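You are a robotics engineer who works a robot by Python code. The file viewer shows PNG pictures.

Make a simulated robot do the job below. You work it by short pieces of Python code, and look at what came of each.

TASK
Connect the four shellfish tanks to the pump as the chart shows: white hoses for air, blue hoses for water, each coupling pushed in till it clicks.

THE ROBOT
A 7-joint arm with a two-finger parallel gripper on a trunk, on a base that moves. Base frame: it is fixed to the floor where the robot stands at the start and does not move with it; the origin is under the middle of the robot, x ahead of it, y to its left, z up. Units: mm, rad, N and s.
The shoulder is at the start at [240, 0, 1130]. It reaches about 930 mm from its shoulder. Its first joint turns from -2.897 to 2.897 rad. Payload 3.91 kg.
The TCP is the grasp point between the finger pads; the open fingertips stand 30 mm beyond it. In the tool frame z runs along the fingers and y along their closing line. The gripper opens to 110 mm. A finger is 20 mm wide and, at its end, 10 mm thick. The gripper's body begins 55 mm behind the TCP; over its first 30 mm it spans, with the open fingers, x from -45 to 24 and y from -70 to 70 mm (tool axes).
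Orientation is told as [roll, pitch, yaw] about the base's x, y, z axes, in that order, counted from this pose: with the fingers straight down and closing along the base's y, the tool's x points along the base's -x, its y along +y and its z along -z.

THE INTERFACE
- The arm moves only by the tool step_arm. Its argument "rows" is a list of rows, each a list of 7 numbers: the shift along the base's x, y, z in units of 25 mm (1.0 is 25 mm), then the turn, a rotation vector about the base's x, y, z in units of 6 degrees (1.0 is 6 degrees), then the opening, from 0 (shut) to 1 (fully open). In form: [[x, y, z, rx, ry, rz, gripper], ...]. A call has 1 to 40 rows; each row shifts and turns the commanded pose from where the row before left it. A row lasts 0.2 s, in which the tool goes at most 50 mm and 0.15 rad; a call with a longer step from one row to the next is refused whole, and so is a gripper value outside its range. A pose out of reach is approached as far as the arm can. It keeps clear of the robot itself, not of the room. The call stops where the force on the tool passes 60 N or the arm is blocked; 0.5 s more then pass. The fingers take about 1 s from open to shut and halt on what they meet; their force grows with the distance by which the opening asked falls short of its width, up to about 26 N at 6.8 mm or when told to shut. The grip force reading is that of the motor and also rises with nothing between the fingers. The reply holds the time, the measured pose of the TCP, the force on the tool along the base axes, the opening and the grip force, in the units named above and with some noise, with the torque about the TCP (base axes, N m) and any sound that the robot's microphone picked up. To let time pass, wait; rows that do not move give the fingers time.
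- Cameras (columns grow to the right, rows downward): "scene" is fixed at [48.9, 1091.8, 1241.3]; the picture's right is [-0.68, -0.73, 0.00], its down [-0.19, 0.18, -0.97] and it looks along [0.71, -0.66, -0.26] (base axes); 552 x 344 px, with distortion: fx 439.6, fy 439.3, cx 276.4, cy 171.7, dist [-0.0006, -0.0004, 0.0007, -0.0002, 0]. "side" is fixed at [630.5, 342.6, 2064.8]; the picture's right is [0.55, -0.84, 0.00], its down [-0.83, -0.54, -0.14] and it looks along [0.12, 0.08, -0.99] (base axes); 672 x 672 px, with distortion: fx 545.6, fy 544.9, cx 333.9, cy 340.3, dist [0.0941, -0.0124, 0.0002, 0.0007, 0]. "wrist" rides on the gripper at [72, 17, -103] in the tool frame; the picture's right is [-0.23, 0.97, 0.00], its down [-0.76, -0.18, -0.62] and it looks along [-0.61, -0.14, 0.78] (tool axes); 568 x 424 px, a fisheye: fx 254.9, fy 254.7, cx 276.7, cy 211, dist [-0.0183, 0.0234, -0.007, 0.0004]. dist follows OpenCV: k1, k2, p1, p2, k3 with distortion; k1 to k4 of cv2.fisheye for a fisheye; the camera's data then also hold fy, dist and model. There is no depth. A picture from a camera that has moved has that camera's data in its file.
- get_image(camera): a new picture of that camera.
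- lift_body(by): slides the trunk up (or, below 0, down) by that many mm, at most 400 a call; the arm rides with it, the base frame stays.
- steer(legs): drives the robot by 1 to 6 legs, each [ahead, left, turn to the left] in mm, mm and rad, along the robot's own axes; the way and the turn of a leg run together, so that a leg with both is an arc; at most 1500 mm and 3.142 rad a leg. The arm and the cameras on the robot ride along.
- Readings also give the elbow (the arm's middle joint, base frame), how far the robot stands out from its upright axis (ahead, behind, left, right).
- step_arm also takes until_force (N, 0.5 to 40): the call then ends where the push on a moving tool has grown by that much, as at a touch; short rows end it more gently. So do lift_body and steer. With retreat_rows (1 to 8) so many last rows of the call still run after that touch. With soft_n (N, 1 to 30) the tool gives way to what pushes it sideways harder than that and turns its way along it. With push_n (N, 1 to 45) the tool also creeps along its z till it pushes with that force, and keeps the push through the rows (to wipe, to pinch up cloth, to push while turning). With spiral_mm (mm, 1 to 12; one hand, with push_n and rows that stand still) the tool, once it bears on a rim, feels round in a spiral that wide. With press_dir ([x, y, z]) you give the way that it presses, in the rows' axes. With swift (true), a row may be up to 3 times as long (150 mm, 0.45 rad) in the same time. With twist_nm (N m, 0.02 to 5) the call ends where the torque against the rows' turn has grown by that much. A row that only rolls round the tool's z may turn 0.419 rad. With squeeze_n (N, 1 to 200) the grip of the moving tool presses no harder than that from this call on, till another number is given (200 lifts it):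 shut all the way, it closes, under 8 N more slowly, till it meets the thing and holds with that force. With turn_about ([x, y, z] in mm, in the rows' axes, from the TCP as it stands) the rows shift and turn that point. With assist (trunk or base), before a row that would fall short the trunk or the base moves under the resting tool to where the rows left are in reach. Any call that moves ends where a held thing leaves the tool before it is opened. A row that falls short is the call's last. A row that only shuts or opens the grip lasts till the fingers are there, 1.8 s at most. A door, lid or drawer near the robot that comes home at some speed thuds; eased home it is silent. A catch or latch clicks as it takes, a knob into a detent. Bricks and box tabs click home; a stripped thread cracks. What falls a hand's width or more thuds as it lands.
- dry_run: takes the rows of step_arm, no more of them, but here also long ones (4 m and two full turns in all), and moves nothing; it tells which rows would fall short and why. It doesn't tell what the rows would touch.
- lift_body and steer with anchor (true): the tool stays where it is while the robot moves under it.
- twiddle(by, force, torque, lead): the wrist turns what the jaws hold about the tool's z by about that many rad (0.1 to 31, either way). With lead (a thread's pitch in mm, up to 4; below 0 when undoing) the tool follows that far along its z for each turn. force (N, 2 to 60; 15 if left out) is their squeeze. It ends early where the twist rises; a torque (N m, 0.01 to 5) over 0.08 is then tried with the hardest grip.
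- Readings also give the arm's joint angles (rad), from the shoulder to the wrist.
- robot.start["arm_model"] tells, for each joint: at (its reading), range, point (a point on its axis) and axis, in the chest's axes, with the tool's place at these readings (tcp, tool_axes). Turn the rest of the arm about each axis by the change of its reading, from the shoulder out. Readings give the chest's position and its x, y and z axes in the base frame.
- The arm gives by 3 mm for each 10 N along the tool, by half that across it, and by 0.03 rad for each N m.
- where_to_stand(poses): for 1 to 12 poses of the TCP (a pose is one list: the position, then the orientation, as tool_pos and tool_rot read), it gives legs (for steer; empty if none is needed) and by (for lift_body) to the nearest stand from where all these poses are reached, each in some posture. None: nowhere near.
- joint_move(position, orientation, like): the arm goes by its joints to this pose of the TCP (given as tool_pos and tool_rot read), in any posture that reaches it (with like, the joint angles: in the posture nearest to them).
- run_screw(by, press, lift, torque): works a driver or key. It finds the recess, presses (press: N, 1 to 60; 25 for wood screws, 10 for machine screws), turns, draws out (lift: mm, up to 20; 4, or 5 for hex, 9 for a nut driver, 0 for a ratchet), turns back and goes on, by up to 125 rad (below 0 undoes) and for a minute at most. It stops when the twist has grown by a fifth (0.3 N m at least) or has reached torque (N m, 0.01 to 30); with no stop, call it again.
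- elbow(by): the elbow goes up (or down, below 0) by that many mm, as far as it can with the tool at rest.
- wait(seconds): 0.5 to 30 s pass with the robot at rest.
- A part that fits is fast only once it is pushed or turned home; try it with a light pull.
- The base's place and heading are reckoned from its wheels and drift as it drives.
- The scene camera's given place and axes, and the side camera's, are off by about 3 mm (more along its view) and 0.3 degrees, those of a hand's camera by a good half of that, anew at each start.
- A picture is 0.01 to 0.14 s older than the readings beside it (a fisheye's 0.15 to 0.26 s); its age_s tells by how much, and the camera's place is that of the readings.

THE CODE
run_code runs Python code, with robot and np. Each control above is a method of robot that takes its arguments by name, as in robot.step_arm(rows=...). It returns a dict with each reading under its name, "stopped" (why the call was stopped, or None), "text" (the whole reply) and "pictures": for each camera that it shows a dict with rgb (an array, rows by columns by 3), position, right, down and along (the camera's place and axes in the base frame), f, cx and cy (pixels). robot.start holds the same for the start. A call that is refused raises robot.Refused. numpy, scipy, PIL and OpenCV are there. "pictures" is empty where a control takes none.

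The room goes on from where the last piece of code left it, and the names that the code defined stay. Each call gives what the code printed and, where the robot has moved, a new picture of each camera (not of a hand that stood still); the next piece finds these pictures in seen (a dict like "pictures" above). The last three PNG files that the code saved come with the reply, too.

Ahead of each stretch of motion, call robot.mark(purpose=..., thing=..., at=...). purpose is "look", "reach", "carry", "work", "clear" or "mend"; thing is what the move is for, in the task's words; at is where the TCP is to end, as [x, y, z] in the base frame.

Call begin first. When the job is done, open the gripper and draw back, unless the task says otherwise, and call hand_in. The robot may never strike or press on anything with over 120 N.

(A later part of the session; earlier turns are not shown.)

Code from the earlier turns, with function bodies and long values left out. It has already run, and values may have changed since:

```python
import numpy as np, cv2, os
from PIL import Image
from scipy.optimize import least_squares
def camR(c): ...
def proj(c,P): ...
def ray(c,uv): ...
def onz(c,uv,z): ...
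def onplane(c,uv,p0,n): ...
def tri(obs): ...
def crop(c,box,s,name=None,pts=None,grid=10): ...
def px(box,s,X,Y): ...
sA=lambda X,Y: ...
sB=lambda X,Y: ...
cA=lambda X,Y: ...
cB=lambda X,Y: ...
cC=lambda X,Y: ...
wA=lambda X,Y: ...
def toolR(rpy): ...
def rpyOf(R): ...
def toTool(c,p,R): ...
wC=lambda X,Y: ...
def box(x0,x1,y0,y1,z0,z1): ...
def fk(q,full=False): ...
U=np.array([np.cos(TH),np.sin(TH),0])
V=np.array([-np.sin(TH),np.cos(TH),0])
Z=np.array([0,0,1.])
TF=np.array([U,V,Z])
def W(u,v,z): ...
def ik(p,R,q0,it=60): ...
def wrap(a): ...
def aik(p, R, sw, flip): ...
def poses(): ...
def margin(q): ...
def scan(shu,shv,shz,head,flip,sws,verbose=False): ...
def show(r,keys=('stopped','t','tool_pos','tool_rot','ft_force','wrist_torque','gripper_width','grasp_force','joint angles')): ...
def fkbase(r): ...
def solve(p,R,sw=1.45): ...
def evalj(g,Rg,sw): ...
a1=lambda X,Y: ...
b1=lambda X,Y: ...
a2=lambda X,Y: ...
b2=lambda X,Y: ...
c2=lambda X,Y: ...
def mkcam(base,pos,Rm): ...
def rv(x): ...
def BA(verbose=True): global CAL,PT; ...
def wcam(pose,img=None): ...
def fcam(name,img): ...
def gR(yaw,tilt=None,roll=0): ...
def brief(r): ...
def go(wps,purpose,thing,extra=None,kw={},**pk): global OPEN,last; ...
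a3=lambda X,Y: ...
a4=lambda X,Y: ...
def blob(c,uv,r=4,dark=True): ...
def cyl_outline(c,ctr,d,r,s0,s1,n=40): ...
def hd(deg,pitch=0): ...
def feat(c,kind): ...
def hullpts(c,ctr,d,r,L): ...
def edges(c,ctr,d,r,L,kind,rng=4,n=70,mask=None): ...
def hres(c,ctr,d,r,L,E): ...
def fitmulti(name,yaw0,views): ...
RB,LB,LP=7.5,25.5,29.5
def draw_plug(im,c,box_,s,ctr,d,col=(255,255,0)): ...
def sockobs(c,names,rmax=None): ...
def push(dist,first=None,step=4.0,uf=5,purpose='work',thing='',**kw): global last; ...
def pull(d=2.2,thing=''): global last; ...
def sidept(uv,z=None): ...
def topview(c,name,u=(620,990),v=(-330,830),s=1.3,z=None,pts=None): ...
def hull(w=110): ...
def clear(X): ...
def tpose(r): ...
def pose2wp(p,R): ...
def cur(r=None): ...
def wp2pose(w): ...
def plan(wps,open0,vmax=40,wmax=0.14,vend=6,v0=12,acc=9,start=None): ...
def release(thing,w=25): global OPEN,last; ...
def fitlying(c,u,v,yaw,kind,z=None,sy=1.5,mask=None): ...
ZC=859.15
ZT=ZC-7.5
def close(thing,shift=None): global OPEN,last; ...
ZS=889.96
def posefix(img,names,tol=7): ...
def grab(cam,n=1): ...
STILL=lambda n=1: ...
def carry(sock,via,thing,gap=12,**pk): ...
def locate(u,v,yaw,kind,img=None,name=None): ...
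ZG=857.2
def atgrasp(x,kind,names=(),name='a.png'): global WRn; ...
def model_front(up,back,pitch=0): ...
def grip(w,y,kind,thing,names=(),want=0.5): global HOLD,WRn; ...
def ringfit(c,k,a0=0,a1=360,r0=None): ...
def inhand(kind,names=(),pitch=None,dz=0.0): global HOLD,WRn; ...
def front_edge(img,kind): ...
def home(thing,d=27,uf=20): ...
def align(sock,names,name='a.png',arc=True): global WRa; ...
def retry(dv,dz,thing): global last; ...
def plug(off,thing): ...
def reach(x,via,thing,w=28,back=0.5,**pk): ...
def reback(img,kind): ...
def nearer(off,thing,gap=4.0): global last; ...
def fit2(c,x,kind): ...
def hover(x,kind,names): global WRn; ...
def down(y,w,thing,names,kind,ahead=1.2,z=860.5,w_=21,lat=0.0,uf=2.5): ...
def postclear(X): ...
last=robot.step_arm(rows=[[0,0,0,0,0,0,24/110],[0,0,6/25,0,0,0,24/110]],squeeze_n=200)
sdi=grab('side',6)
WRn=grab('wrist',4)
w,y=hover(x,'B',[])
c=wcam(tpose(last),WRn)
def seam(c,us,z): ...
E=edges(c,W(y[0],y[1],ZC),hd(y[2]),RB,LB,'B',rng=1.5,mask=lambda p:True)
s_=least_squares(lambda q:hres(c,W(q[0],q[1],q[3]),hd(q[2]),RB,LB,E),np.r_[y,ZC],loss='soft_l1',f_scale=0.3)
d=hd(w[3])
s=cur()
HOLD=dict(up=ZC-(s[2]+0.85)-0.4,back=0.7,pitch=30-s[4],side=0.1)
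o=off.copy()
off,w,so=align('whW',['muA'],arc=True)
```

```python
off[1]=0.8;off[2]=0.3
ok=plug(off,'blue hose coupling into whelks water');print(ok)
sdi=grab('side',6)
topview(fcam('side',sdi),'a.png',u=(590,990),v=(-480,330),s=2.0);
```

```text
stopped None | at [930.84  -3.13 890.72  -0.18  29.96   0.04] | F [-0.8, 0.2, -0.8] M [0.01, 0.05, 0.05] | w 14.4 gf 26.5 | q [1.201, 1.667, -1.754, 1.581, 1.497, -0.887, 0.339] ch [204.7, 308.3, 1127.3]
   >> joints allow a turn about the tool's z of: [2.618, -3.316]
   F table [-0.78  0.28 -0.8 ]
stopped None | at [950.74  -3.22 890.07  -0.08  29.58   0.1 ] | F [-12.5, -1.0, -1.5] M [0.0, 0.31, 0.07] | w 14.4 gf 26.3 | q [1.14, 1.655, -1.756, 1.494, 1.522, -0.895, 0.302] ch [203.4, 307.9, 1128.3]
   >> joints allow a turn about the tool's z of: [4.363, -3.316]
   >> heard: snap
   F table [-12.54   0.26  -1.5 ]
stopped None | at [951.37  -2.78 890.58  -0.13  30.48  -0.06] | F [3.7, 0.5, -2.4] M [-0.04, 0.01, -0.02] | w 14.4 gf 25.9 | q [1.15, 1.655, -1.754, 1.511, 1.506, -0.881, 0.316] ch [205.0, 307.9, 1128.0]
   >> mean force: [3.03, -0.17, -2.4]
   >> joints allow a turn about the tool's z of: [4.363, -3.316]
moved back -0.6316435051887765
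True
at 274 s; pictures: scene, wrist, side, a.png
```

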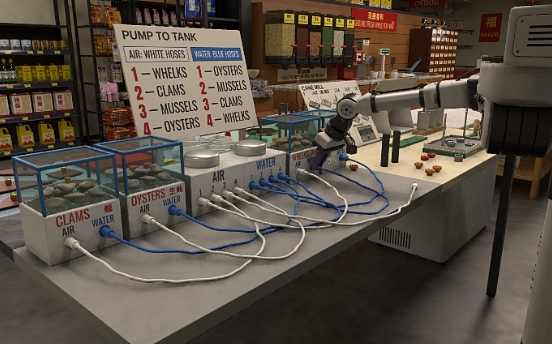

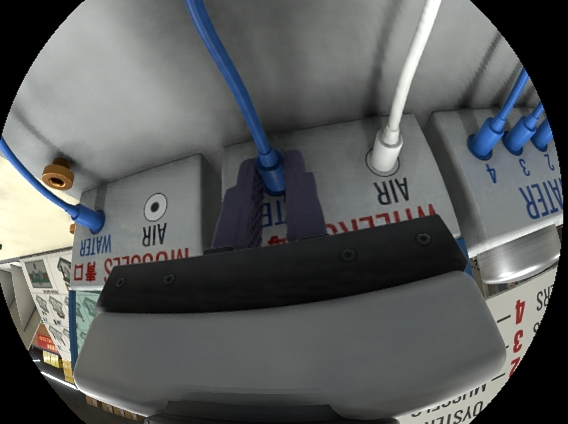

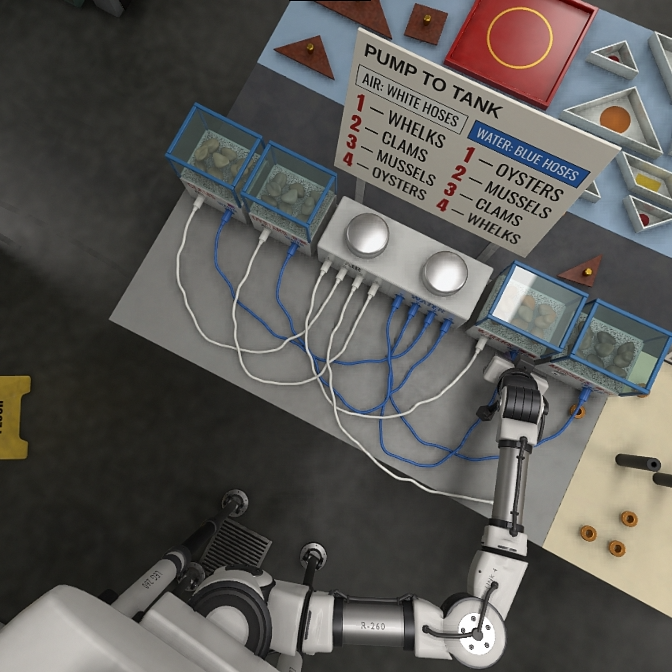

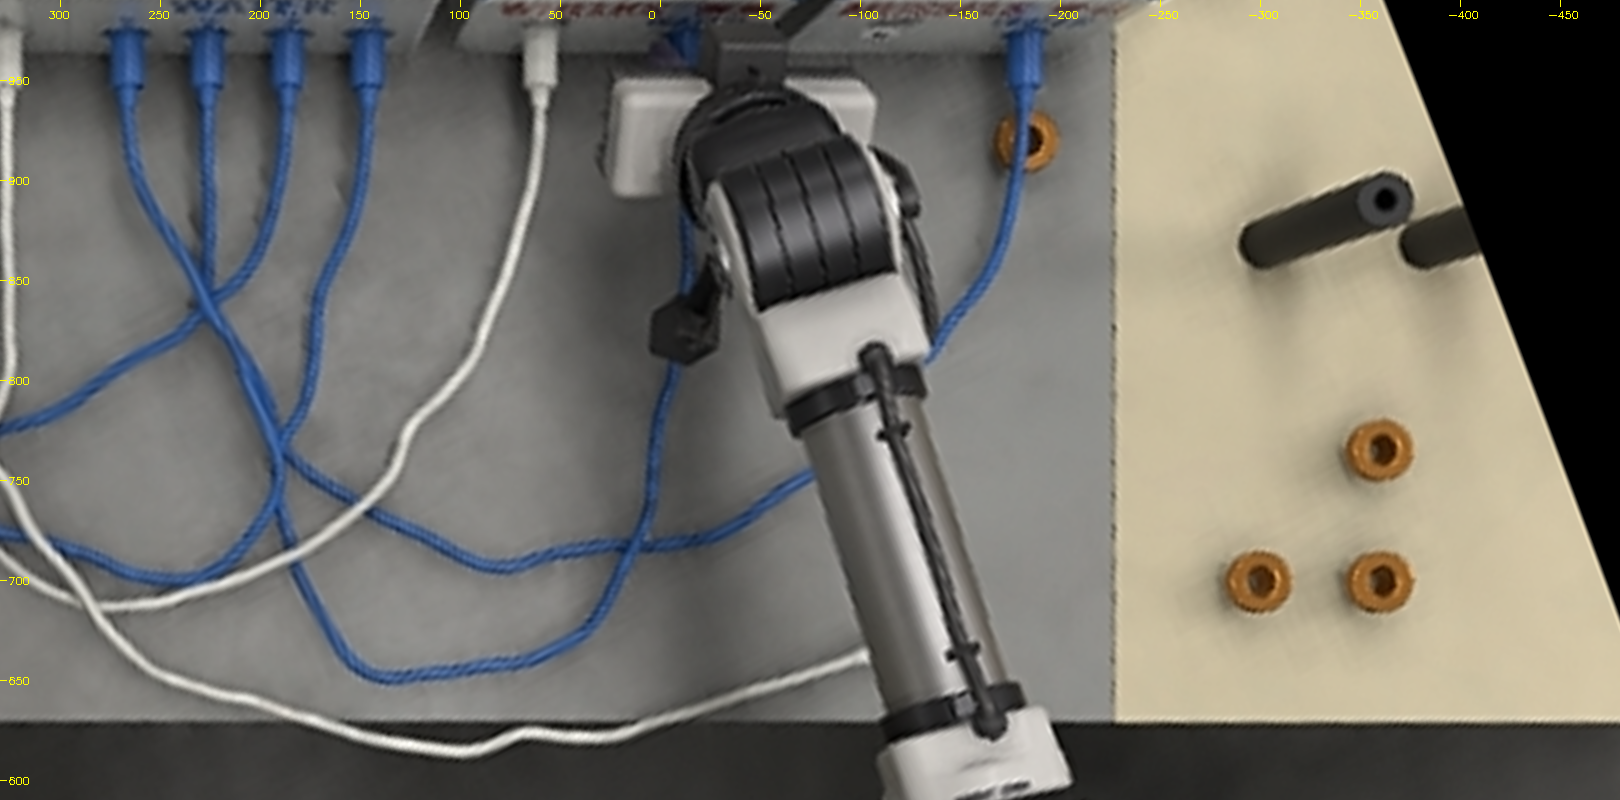

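```python
s=cur();x=np.array([671.0,-119.5,-71.0])
via=[[s[0]-14,s[1],s[2]+30,0,30,23],[800,-45,940,-35,30,25],[685,-98,908,-67,30,27]]
wps=via+[[x[0],x[1],ZG+22,x[2],30,27]]
rows,X=plan(wps,23,vend=6);t=robot.dry_run(rows=rows)['text'];print(t[:300])
if 'every row' in t:
    release('blue hose coupling in whelks water',w=23)
    r=go(wps,'reach','white hose coupling for mussels air',vend=6,extra=[[0,0,0,0,0,0,27/110]])
    w,y=hover(x,'W',['muA'])
```

```text
every row is in reach
stopped None | at [951.38  -2.79 890.28  -0.12  30.43  -0.06] | F [0.2, 0.7, -0.1] M [0.02, 0.04, 0.01] | w 23.2 gf 0.0 | q [1.148, 1.653, -1.754, 1.508, 1.506, -0.883, 0.314] ch [204.5, 307.9, 1128.1]
   >> mean force: [-0.18, 0.26, -0.19]
   >> joints allow a turn about the tool's z of: [4.363, -3.316]
16 rows, clearance (6.3, 22.6)
stopped None | at [ 668.5  -119.38  879.99  -70.67   29.93    0.17] | F [0.8, 0.1, -0.3] M [-0.01, -0.02, -0.03] | w 27.5 gf 0.0 | q [1.674, 1.82, -1.845, 2.122, 1.094, -1.239, 1.726] ch [205.2, 307.3, 1127.2]
   >> joints allow a turn about the tool's z of: [2.094, -0.873]
[('muA', [-0.3, -0.8])]
pose by sockets [ 668.61 -119.44  880.65  -70.68   29.94    0.2 ] res [0.09 0.18]
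fit2 [ 669.23 -116.98  -70.7 ] rms 0.33 38
coupling ahead -2.1 left 1.4, grip z 880.7
at 279 s; pictures: scene, wrist, side, a.png, b.png
```

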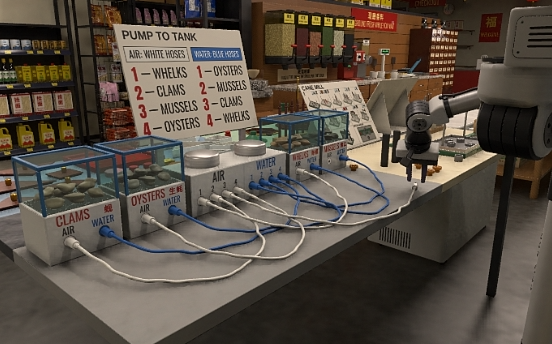

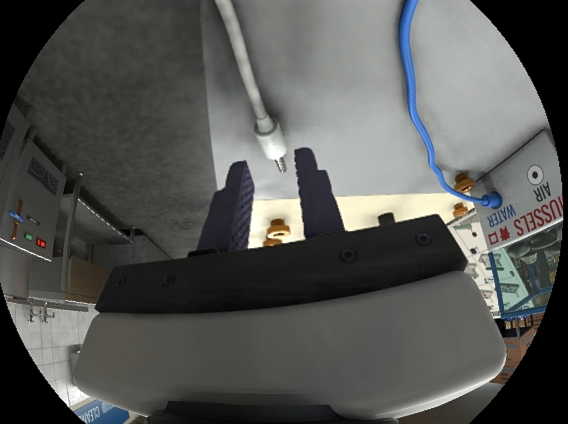

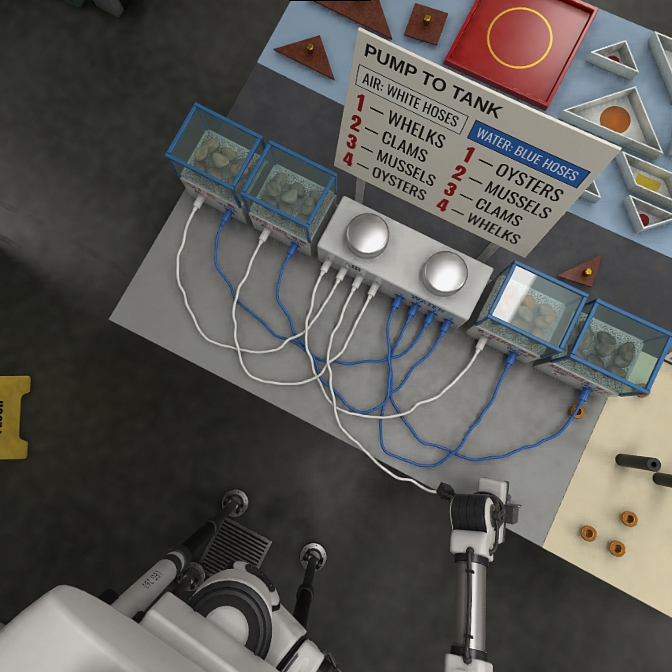

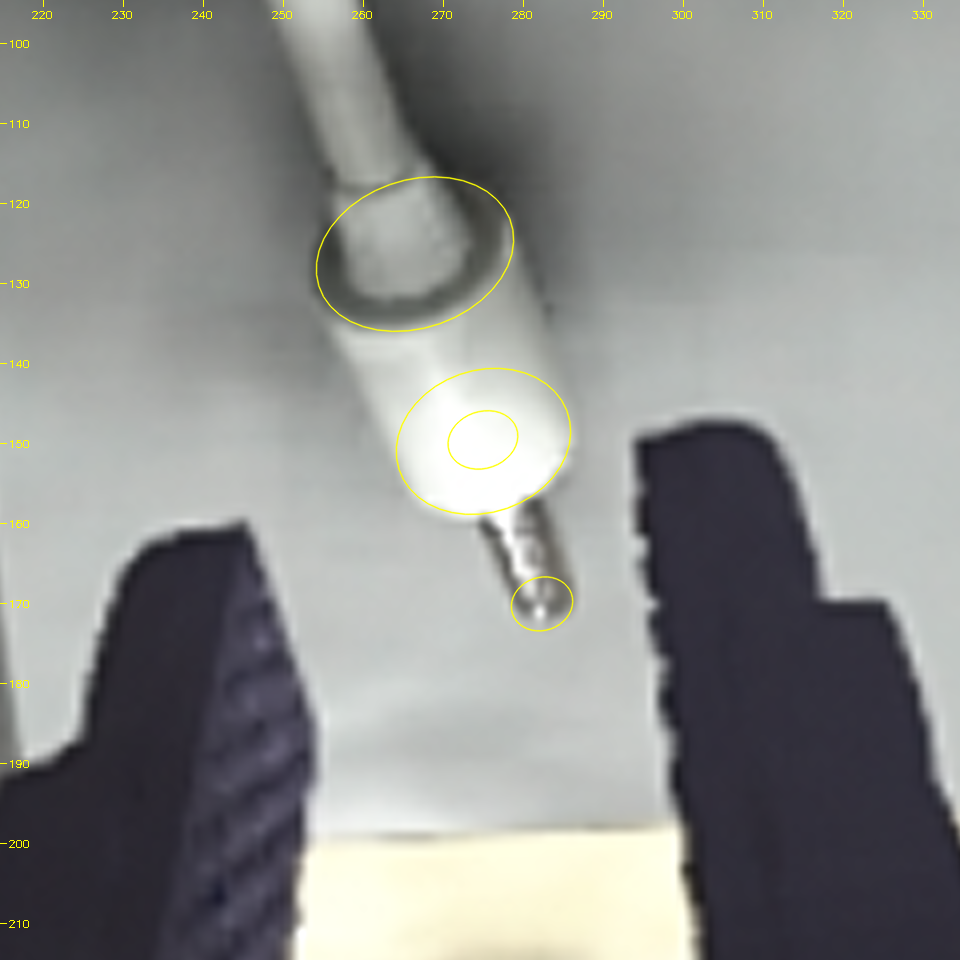

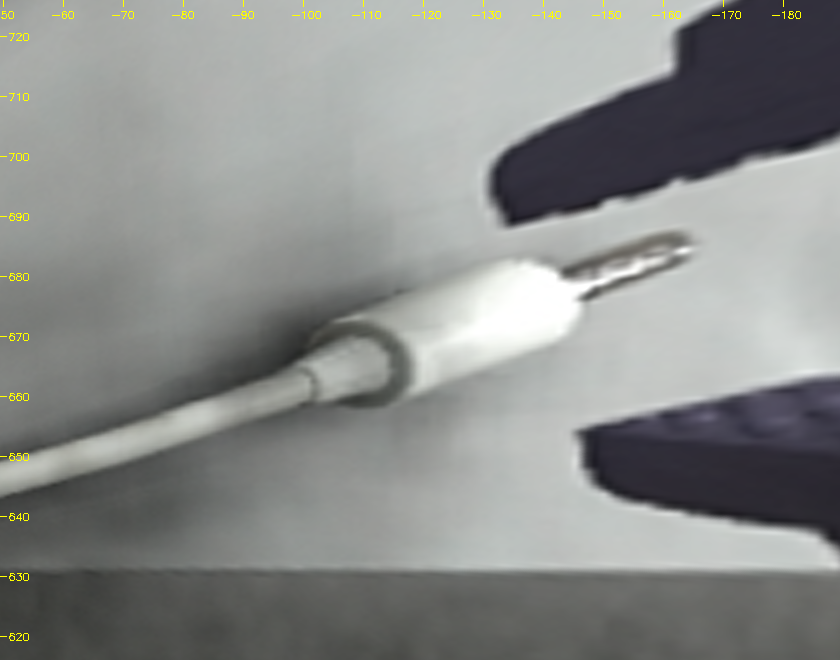

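```python
x=y.copy();w,y=down(x,w,'white hose coupling for mussels air',['muA'],'W',ahead=0.5,z=857.8,w_=27,lat=-0.5,uf=3)
rel=W(y[0],y[1],0)-W(w[0],w[1],0);z0=cur()[2]
if abs(rel@hd(w[3]))<3 and abs(rel@np.cross(Z,hd(w[3])))<3 and w[2]<863:
    close('white hose coupling for mussels air')
    s=cur();HOLD=dict(up=ZC-(s[2]+z0+2*w[2])/4-0.4,back=0.5,pitch=30-s[4],side=0.1);reback(grab('wrist',3),'W')
    if 13.5<last['gripper_width']<15.2:
        via=[[s[0]+2,s[1],s[2]+25,-70,30,0],[715,-128,960,-62,30,0],[810,-122,975,-35,30,0],[875,-104,925,-8,30,0]]
        rows,X=plan(via+[[900,-99.4,893,0,30,0],[914,-99.4,889,0,30,0]],0);t=robot.dry_run(rows=rows)['text'];print(t[:200],postclear(X))
        if 'every row' in t:
            r=carry('muA',via,'white hose coupling for mussels air',vmax=32,gap=10)
            reback(grab('wrist',2),'W')
            off,w,so=align('muA',[],arc=True)
            topview(fcam('side',grab('side',4)),'b.png',u=(590,990),v=(-480,830),s=1.3);
```

```text
5 rows, clearance (248.1, 1.2)
stopped None | at [ 668.17 -116.64  856.69  -71.21   29.86    0.09] | F [0.4, -0.4, 0.0] M [-0.04, -0.02, 0.02] | w 27.5 gf 0.1 | q [1.649, 1.785, -1.897, 2.11, 1.038, -1.232, 1.766] ch [203.2, 308.6, 1128.6]
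   >> joints allow a turn about the tool's z of: [2.443, -1.047]
[('muA', [0.9, -2.1])]
pose by sockets [ 667.95 -118.08  857.8   -71.25   29.87    0.13] res [-0.18  0.44]
fit2 [ 668.38 -115.31  -70.47] rms 0.37 31
coupling ahead -2.5 left 1.3, grip z 857.8
stopped None | at [ 668.17 -116.64  856.73  -71.21   29.86    0.09] | F [0.4, 0.2, -0.6] M [0.02, 0.01, 0.02] | w 14.7 gf 25.8 | q [1.649, 1.785, -1.897, 2.11, 1.038, -1.232, 1.766] ch [203.2, 308.6, 1128.6]
   >> mean force: [0.12, 0.23, -0.08]
   >> joints allow a turn about the tool's z of: [2.443, -1.047]
front 191.33985469969946 {'up': np.float64(1.4953589158280693), 'back': 1.2745959934768982, 'pitch': np.float64(0.1394224933876842), 'side': 0.1}
every row is in reach 130.10972470668028
17 rows, clearance (43.9, 0.2)
stopped None | at [ 914.51 -100.52  889.19    0.07   29.75   -0.03] | F [0.7, 0.0, -0.1] M [0.02, -0.01, -0.04] | w 14.7 gf 25.8 | q [1.271, 1.548, -1.644, 1.384, 1.555, -0.976, 0.014] ch [204.7, 308.0, 1129.6]
   >> joints allow a turn about the tool's z of: [2.967, -2.967]
front 191.04230664018743 {'up': np.float64(1.4953589158280693), 'back': 1.7138418778483606, 'pitch': np.float64(0.1394224933876842), 'side': 0.1}
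arc [0.75 0.34] 21 0.14
pose by sockets [ 914.34 -101.23  888.94    0.07   29.75   -0.03] ['muA'] res/sigma [-0.1 -0. ]
socket minus tip [ 9.67  1.83 -0.39]
at 285 s; pictures: scene, wrist, side, a.png, b.png
```

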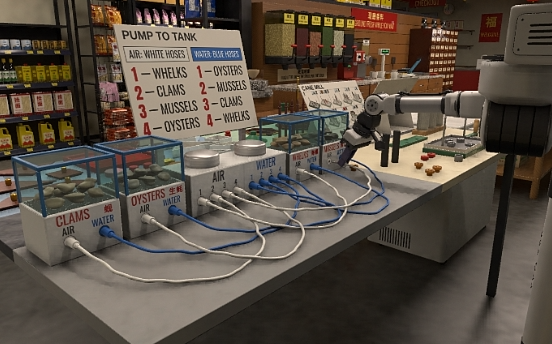

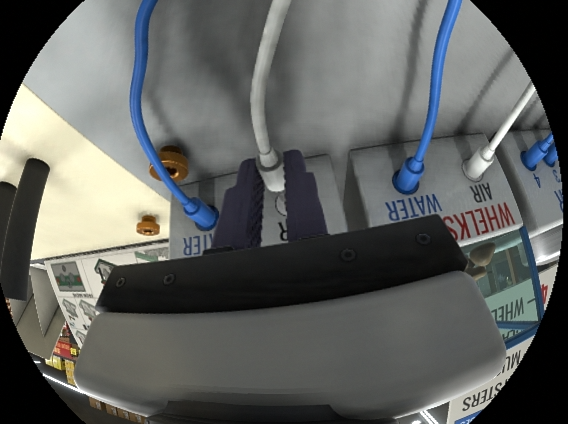

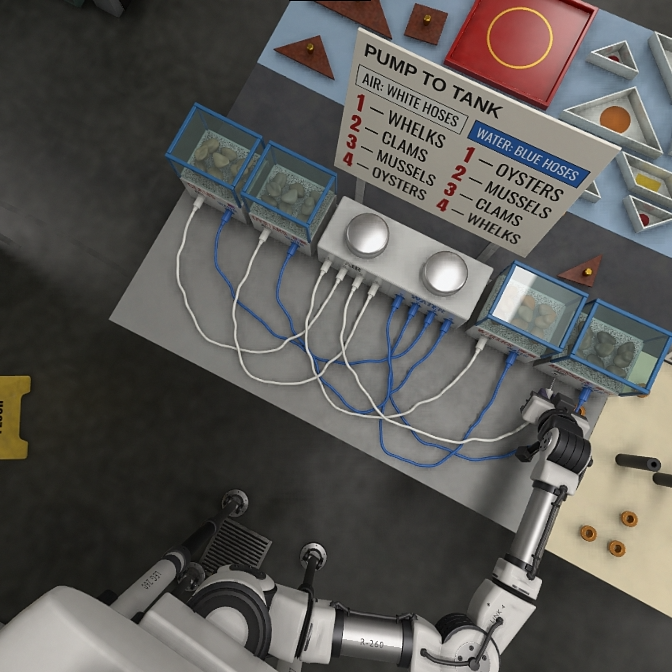

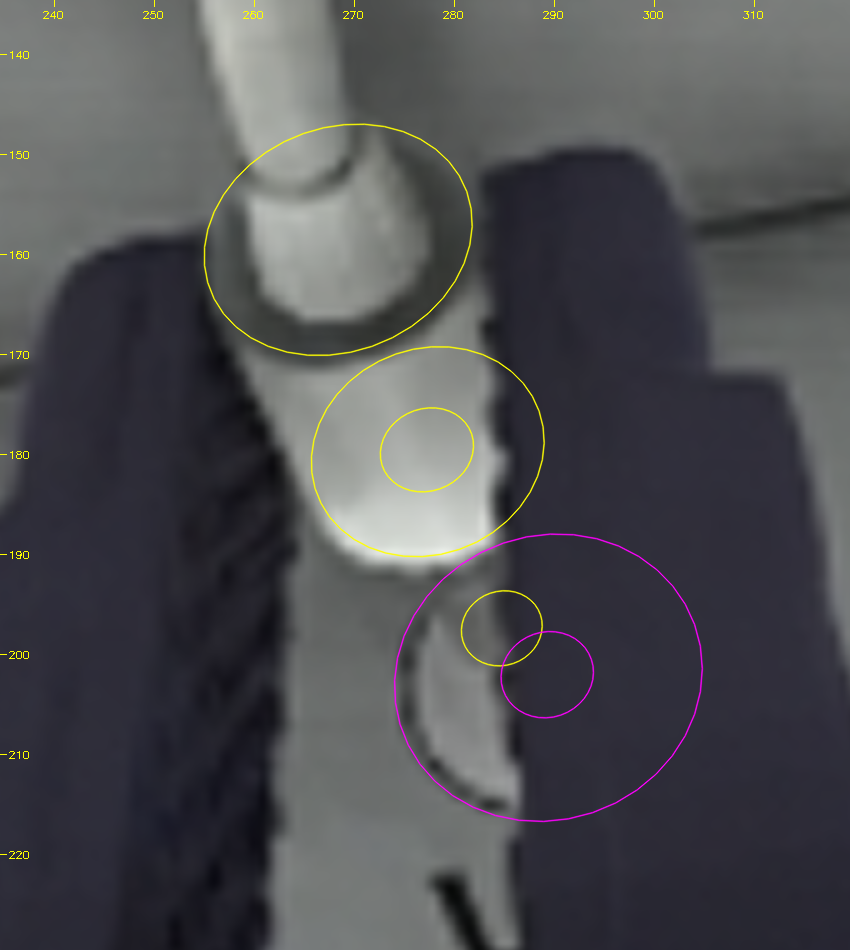

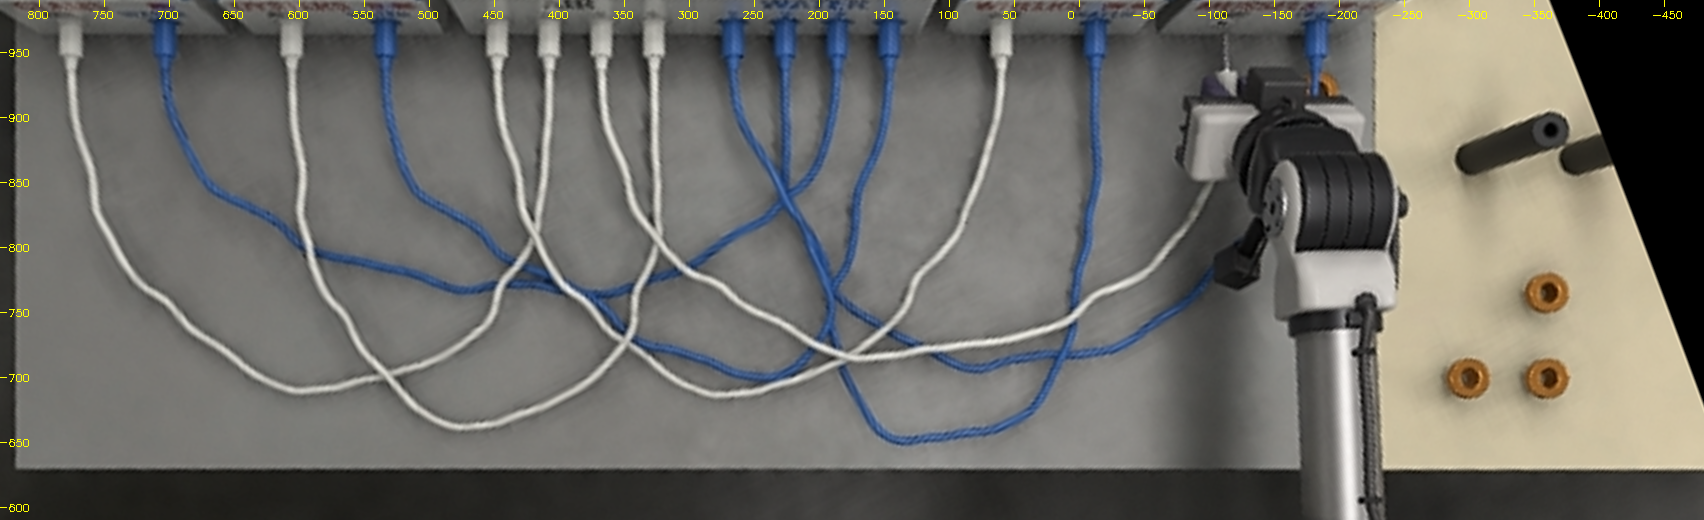

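```python
HOLD['up']=1.15;reback(grab('wrist',2),'W')
o=off.copy();o[1]=1.8;o[2]=0.0;o[0]=9.0
nearer(o,'white hose coupling for mussels air',gap=4.2)
off,w,so=align('muA',[],arc=True)
```

```text
front 191.0574538962143 {'up': 1.15, 'back': 0.9649451993086395, 'pitch': np.float64(0.1394224933876842), 'side': 0.1}
stopped None | at [919.62 -99.01 889.2    0.05  29.77  -0.1 ] | F [0.0, -0.2, -0.4] M [0.02, -0.01, -0.09] | w 14.7 gf 26.2 | q [1.257, 1.546, -1.642, 1.37, 1.553, -0.977, 0.014] ch [204.6, 308.0, 1129.6]
   >> joints allow a turn about the tool's z of: [2.967, -2.967]
arc [0.76 0.42] 21 0.2
pose by sockets [919.4  -99.73 888.89   0.04  29.76  -0.1 ] ['muA'] res/sigma [-0.1 -0. ]
socket minus tip [ 3.85  0.34 -0.  ]
at 286 s; pictures: scene, wrist, side, a.png
```

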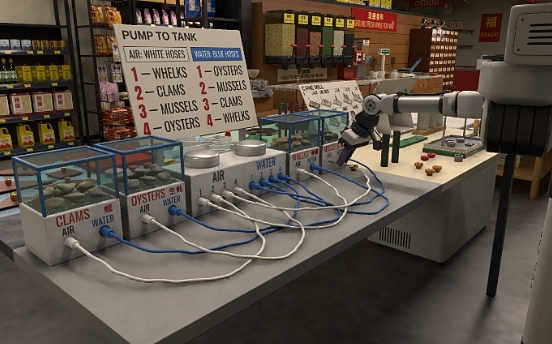

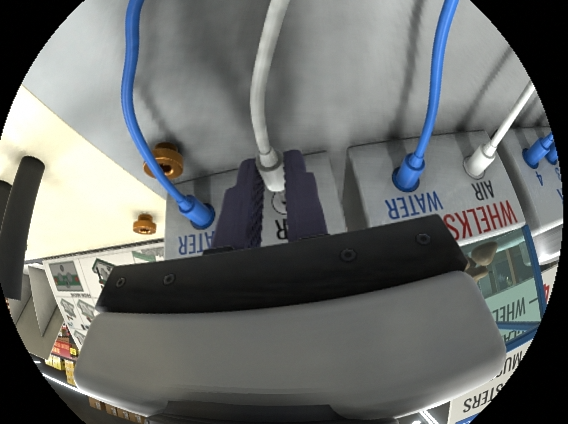

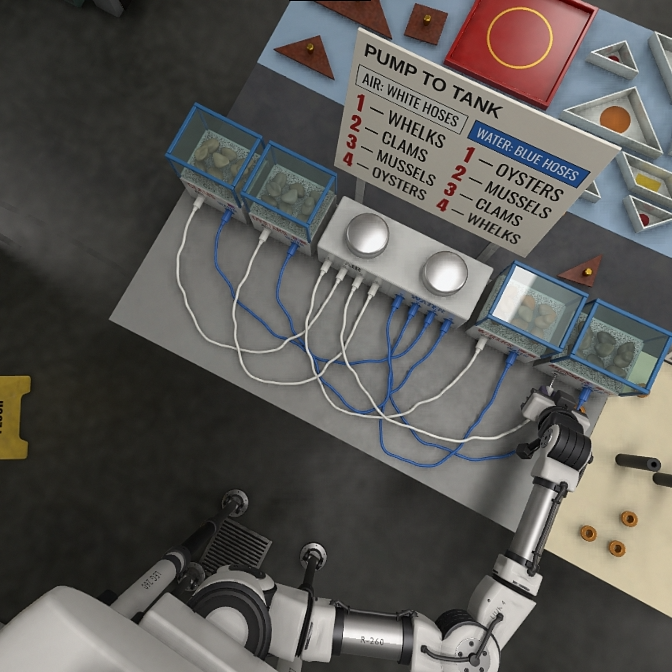

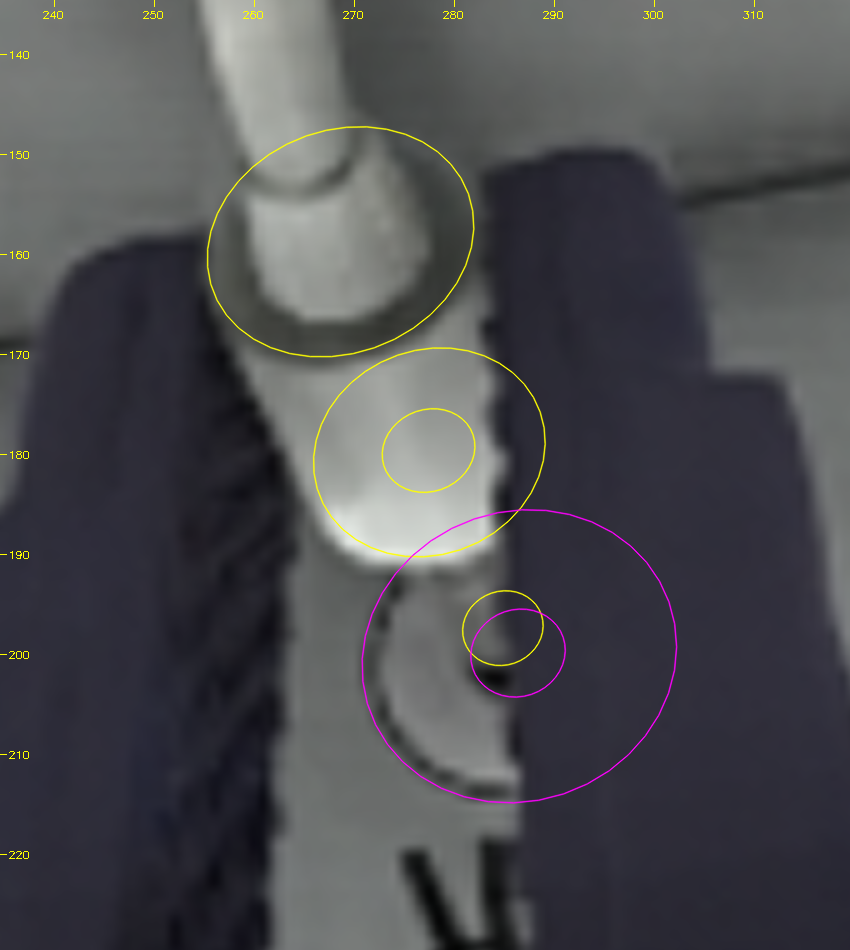

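```python
off[2]+=0.15
ok=plug(off,'white hose coupling into mussels air');print(ok)
```

```text
stopped None | at [932.35 -98.26 889.38   0.13  29.74  -0.05] | F [0.3, 1.1, 0.2] M [0.03, 0.02, 0.04] | w 14.7 gf 26.4 | q [1.22, 1.541, -1.634, 1.321, 1.557, -0.984, 0.0] ch [204.5, 308.1, 1129.6]
   >> joints allow a turn about the tool's z of: [2.967, -2.967]
   F table [0.41 1.06 0.2 ]
stopped None | at [952.34 -98.41 890.85   0.26  29.26   0.03] | F [-13.8, 2.7, 1.1] M [0.05, 0.16, 0.1] | w 14.7 gf 25.9 | q [1.148, 1.562, -1.642, 1.222, 1.607, -0.991, -0.038] ch [202.9, 308.2, 1123.2]
   >> joints allow a turn about the tool's z of: [2.967, -2.967]
   >> heard: snap
   F table [-13.46   4.07   1.1 ]
stopped None | at [951.91 -98.97 888.85   0.04  30.01  -0.07] | F [5.4, -0.2, -0.6] M [0.03, -0.12, -0.05] | w 14.7 gf 26.5 | q [1.162, 1.56, -1.642, 1.244, 1.595, -0.976, -0.024] ch [204.5, 306.8, 1122.3]
   >> mean force: [4.98, 0.31, -0.49]
   >> joints allow a turn about the tool's z of: [2.967, -2.967]
moved back 0.43378129460029413
True
at 291 s; pictures: scene, wrist, side
```

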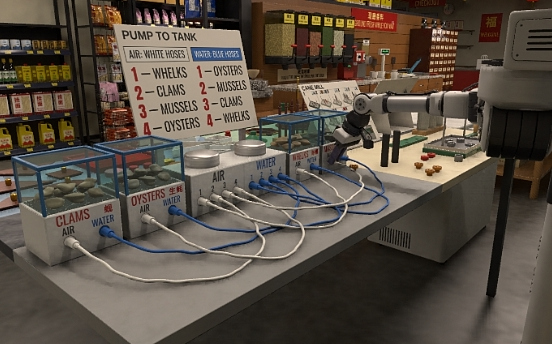

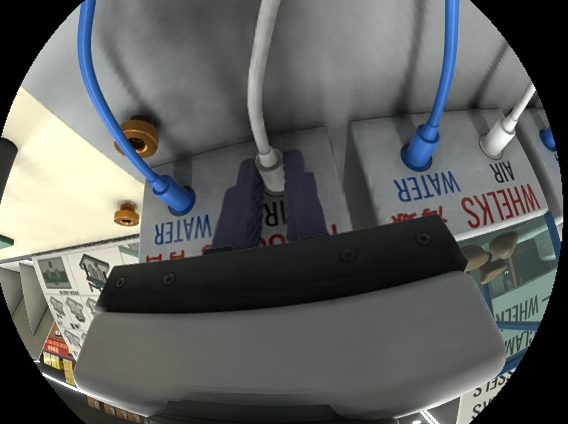

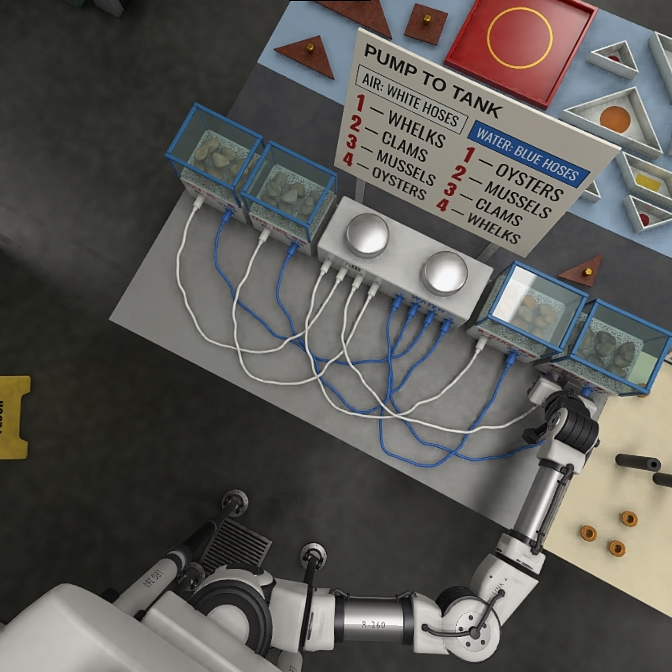

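```python
s=cur()
wps=[[s[0]-14,s[1],s[2]+30,0,30,23],[860,-95,985,0,30,70],[735,-85,1040,0,30,110]]
rows,X=plan(wps,23,vend=8);t=robot.dry_run(rows=rows)['text'];print(t[:300],postclear(X))
if 'every row' in t:
    release('white hose coupling in mussels air',w=23)
    r=go(wps,'clear','hoses and tanks',vend=8,extra=[[0,0,0,0,0,0,1]])
    sdi=grab('side',8);cs=fcam('side',sdi)
    topview(cs,'a.png',u=(590,1000),v=(-480,830),s=1.3)
    topview(cs,'b.png',u=(905,1000),v=(-200,800),s=1.8,z=ZS,pts=[(TF@PT[k])[:2] for k in PT])
    sc=grab('scene',8);Image.fromarray(sc['rgb'][20:300,0:470]).resize((1645,980),Image.BICUBIC).save('c.png')
    for k in PT:
        v=(TF@PT[k])[1]
        kind='B' if (k[0]=='P' or k[-1]=='W') else 'W'
        try:
            q=np.array([951.5,v,0.0])
            for rng in (3,2):
                E=edges(cs,W(q[0],q[1],ZS),hd(q[2]),RB,LB,kind,rng=rng)
                q=least_squares(lambda y:np.r_[hres(cs,W(y[0],y[1],ZS),hd(y[2]),RB,LB,E),y[2]/1.0],q,loss='soft_l1',f_scale=0.3).x
            print(k,kind,q.round(1),round(v,1))
        except Exception as e: print(k,e)
```

```text
every row is in reach 131.02744137219537
stopped None | at [950.74 -99.96 888.48   0.05  30.1   -0.09] | F [0.1, -0.3, 0.0] M [-0.02, 0.01, 0.01] | w 22.7 gf 0.1 | q [1.164, 1.559, -1.641, 1.244, 1.593, -0.976, -0.026] ch [204.1, 306.8, 1122.3]
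   >> mean force: [0.74, 0.32, 0.14]
   >> joints allow a turn about the tool's z of: [2.967, -2.967]
13 rows, clearance (6.9, 31.9)
stopped None | at [ 733.87  -82.54 1039.7     0.02   29.69   -0.21] | F [-0.1, -0.3, 0.7] M [0.02, -0.02, -0.01] | w 110.1 gf 0.0 | q [1.778, 1.752, -1.398, 1.916, 1.763, -1.154, 0.07] ch [204.4, 308.6, 1128.1]
   >> joints allow a turn about the tool's z of: [2.094, -2.967]
A1 W [951.6 442.9  -0. ] 443.3
A2 W [950.3 404.   -0.2] 404.2
A3 W [951.  364.9  -0.1] 365.3
A4 W [950.4 325.8  -0.1] 326.1
B1L W [947.3 685.6  -0. ] 685.3
B1R W [954.7 -31.6  -0. ] -29.5
B2L W [953.1 605.7  -0. ] 612.0
B2R W [947.  -99.4   0.1] -103.4
B3L W [946.7 425.2  -0.1] 419.4
B3R matmul: Input operand 1 has a mismatch in its core dimension 0, with gufunc signature (n?,k),(k,m?)->(n?,m?) (size 2 is different from 0)
B4L W [951.5 574.4  -0. ] 574.4
B4R W [ 952.9 -140.4   -0. ] -141.1
B5R W [952.9  58.6   0. ] 55.7
P1 B [951.8 266.5  -0. ] 267.2
P2 B [952.  227.6  -0.1] 228.2
P3 B [952.1 188.7  -0. ] 189.3
P4 B [952.2 149.6  -0.1] 149.4
W1L W [947.6 685.7  -0.1] 688.8
W1R W [959.3 -30.    0. ] -27.9
W2L W [970.3 621.8  -0.1] 618.9
W2R W [952.4 -99.5  -0.1] -96.9
W3L W [953.5 708.4  -0. ] 702.9
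W3R W [948.8 -10.6  -0.1] -13.7
W4L W [953.8 602.    0.1] 606.4
W4R W [ 953.7 -105.3    0.1] -110.6
clA W [947.3 761.5   0.1] 761.7
clW B [951.5 691.2   0. ] 691.5
muA W [946.8 -99.4   0.1] -99.3
muW B [ 951.9 -169.5   -0.2] -169.0
oyA W [952.  596.6   0. ] 597.1
oyW B [951.8 526.2  -0. ] 527.1
oy_br W [949.1 491.7   0. ] 489.0
pump_tl W [950.4 445.5  -0. ] 469.2
whA W [952.7  66.   -0.2] 65.6
whW B [951.7  -4.3  -0.1] -4.5
wh_tl W [952.1  98.7   0. ] 103.1
at 295 s; pictures: scene, wrist, side, a.png, b.png, c.png
```

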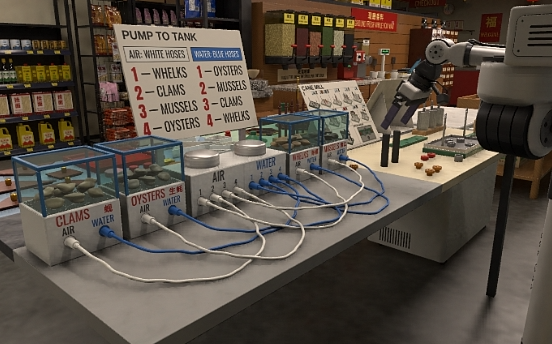

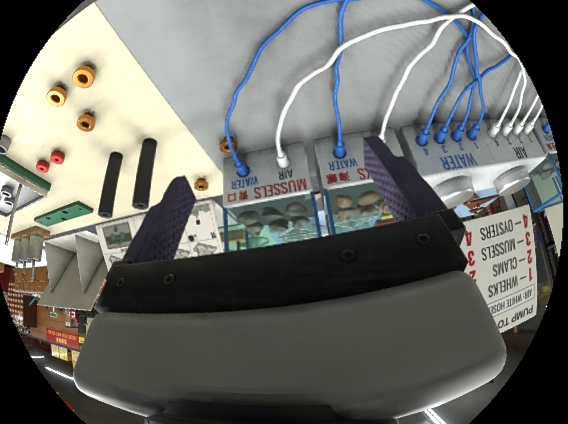

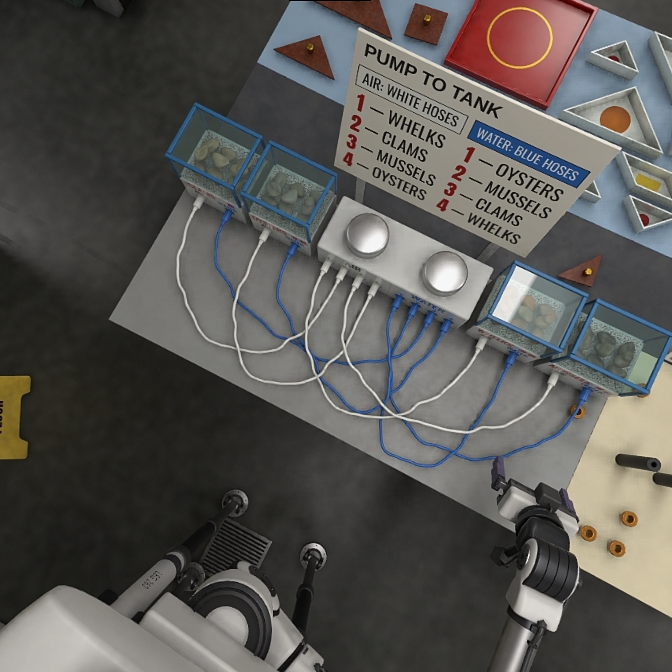

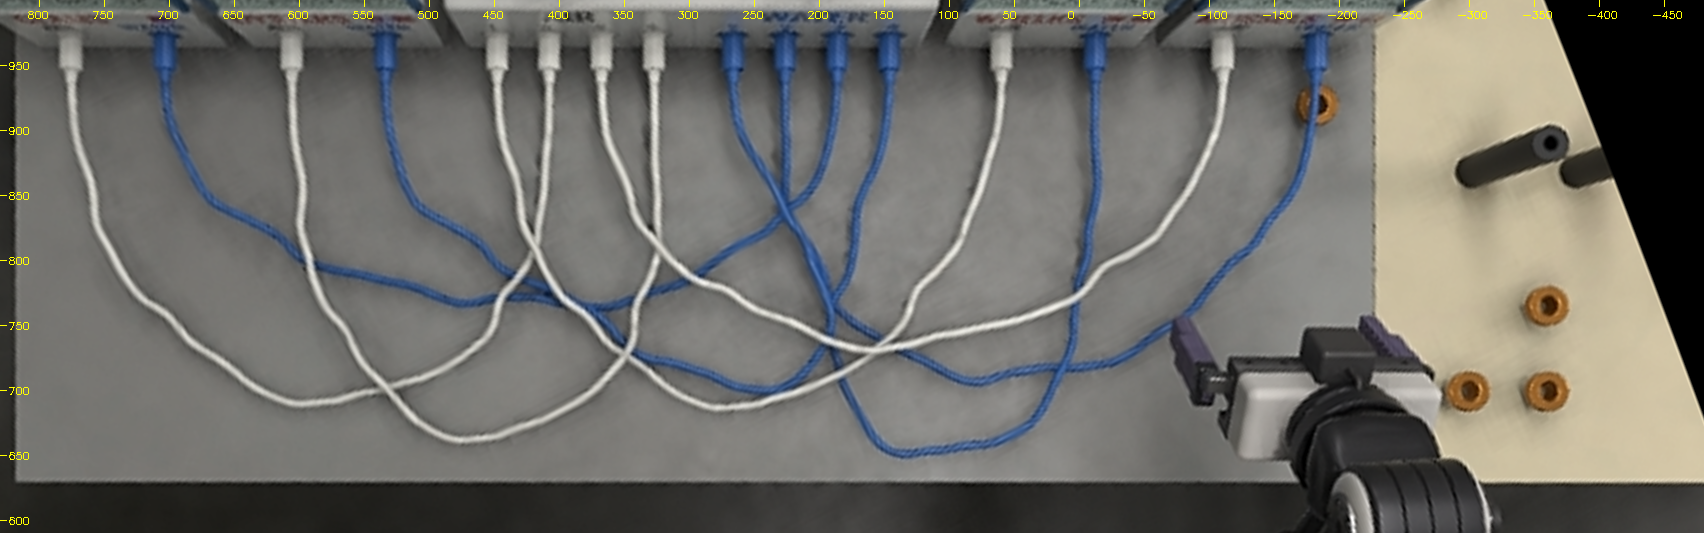

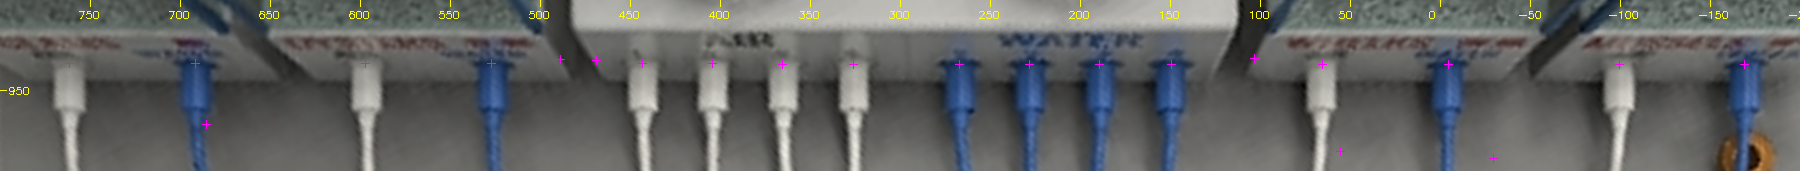

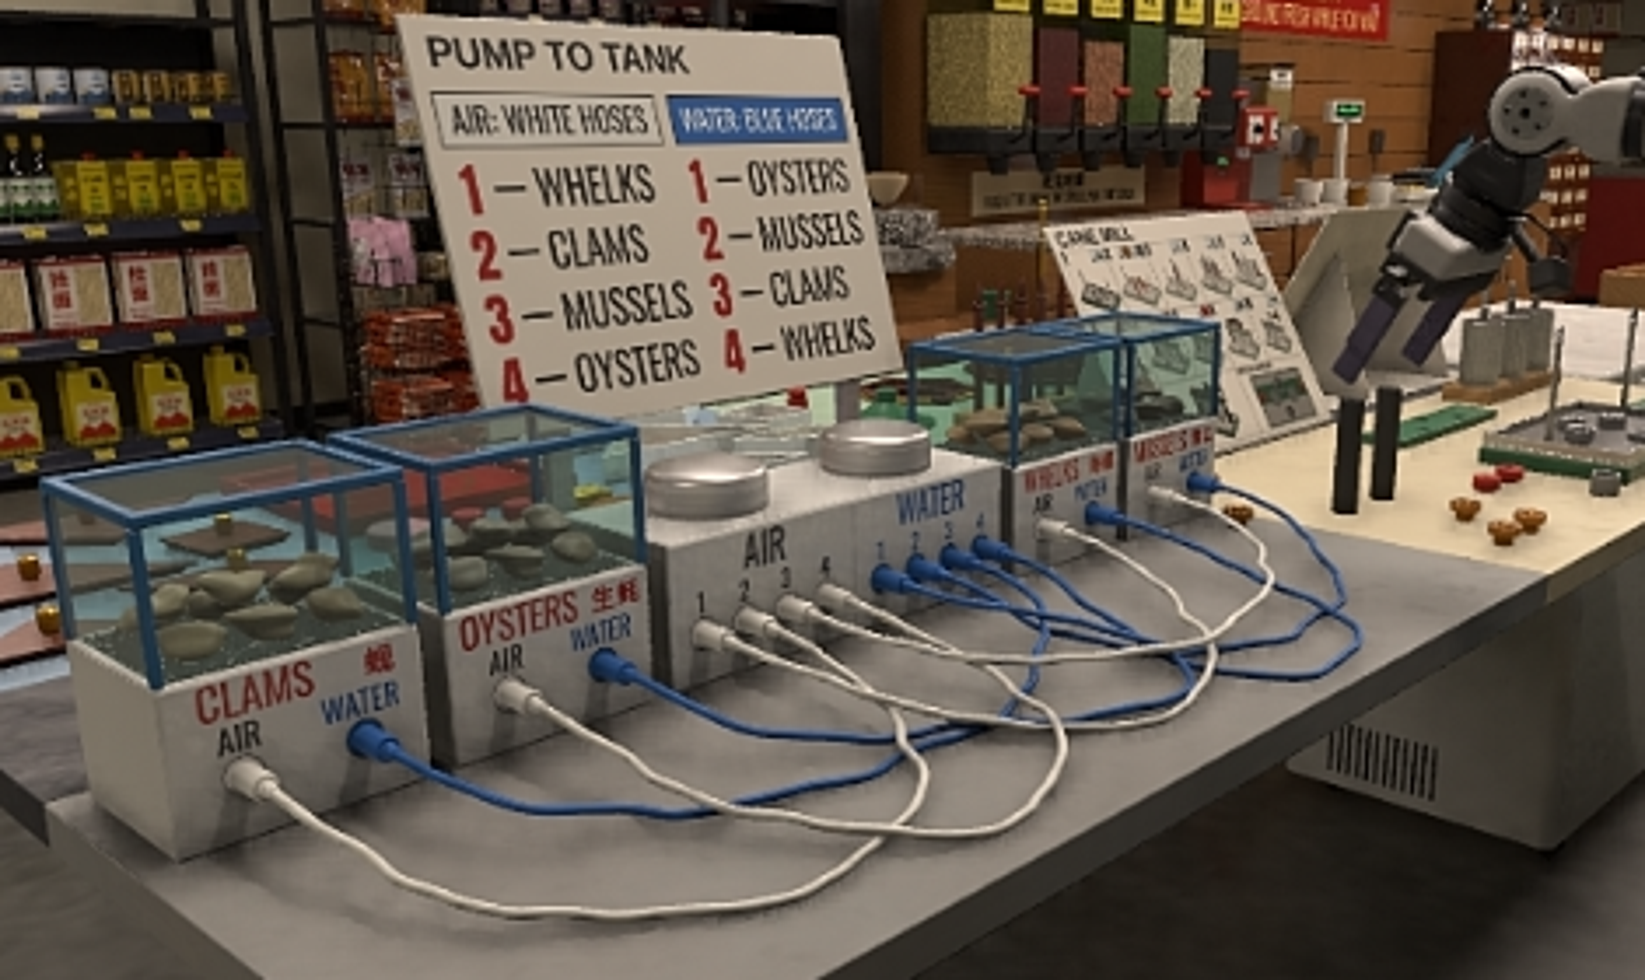

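```python
names=['clA','clW','oyA','oyW','A1','A2','A3','A4','P1','P2','P3','P4','whA','whW','muA','muW']
tiles=[]
for k in names:
    v=(TF@PT[k])[1]
    vv,uu=np.meshgrid(np.arange(v+14,v-14,-0.28),np.arange(980,915,-0.28))
    m=proj(cs,uu.reshape(-1,1)*U+vv.reshape(-1,1)*V+ZS*Z).reshape(*uu.shape,2).astype(np.float32)
    t=cv2.remap(cs['rgb'],m[...,0],m[...,1],cv2.INTER_CUBIC).copy()
    for u in (964.7,939.2): Y=int((980-u)/0.28);cv2.line(t,(0,Y),(12,Y),(255,0,255),1);cv2.line(t,(88,Y),(100,Y),(255,0,255),1)
    cv2.putText(t,k,(2,225),0,0.5,(255,255,0),1);tiles.append(t)
im=np.vstack([np.hstack(tiles[:8]),np.hstack(tiles[8:])]);Image.fromarray(im).resize((im.shape[1]*2,im.shape[0]*2),Image.BICUBIC).save('a.png')
s0=robot.start['pictures']
Image.fromarray(np.hstack([s0['side']['rgb'],sdi['rgb']])).save('b.png')
a=s0['scene']['rgb'][120:220,320:500];b=sc['rgb'][120:220,320:500]
Image.fromarray(np.vstack([a,b])).resize((900,1000),Image.BICUBIC).save('c.png')
```

```text
at 295 s; pictures: a.png, b.png, c.png
```

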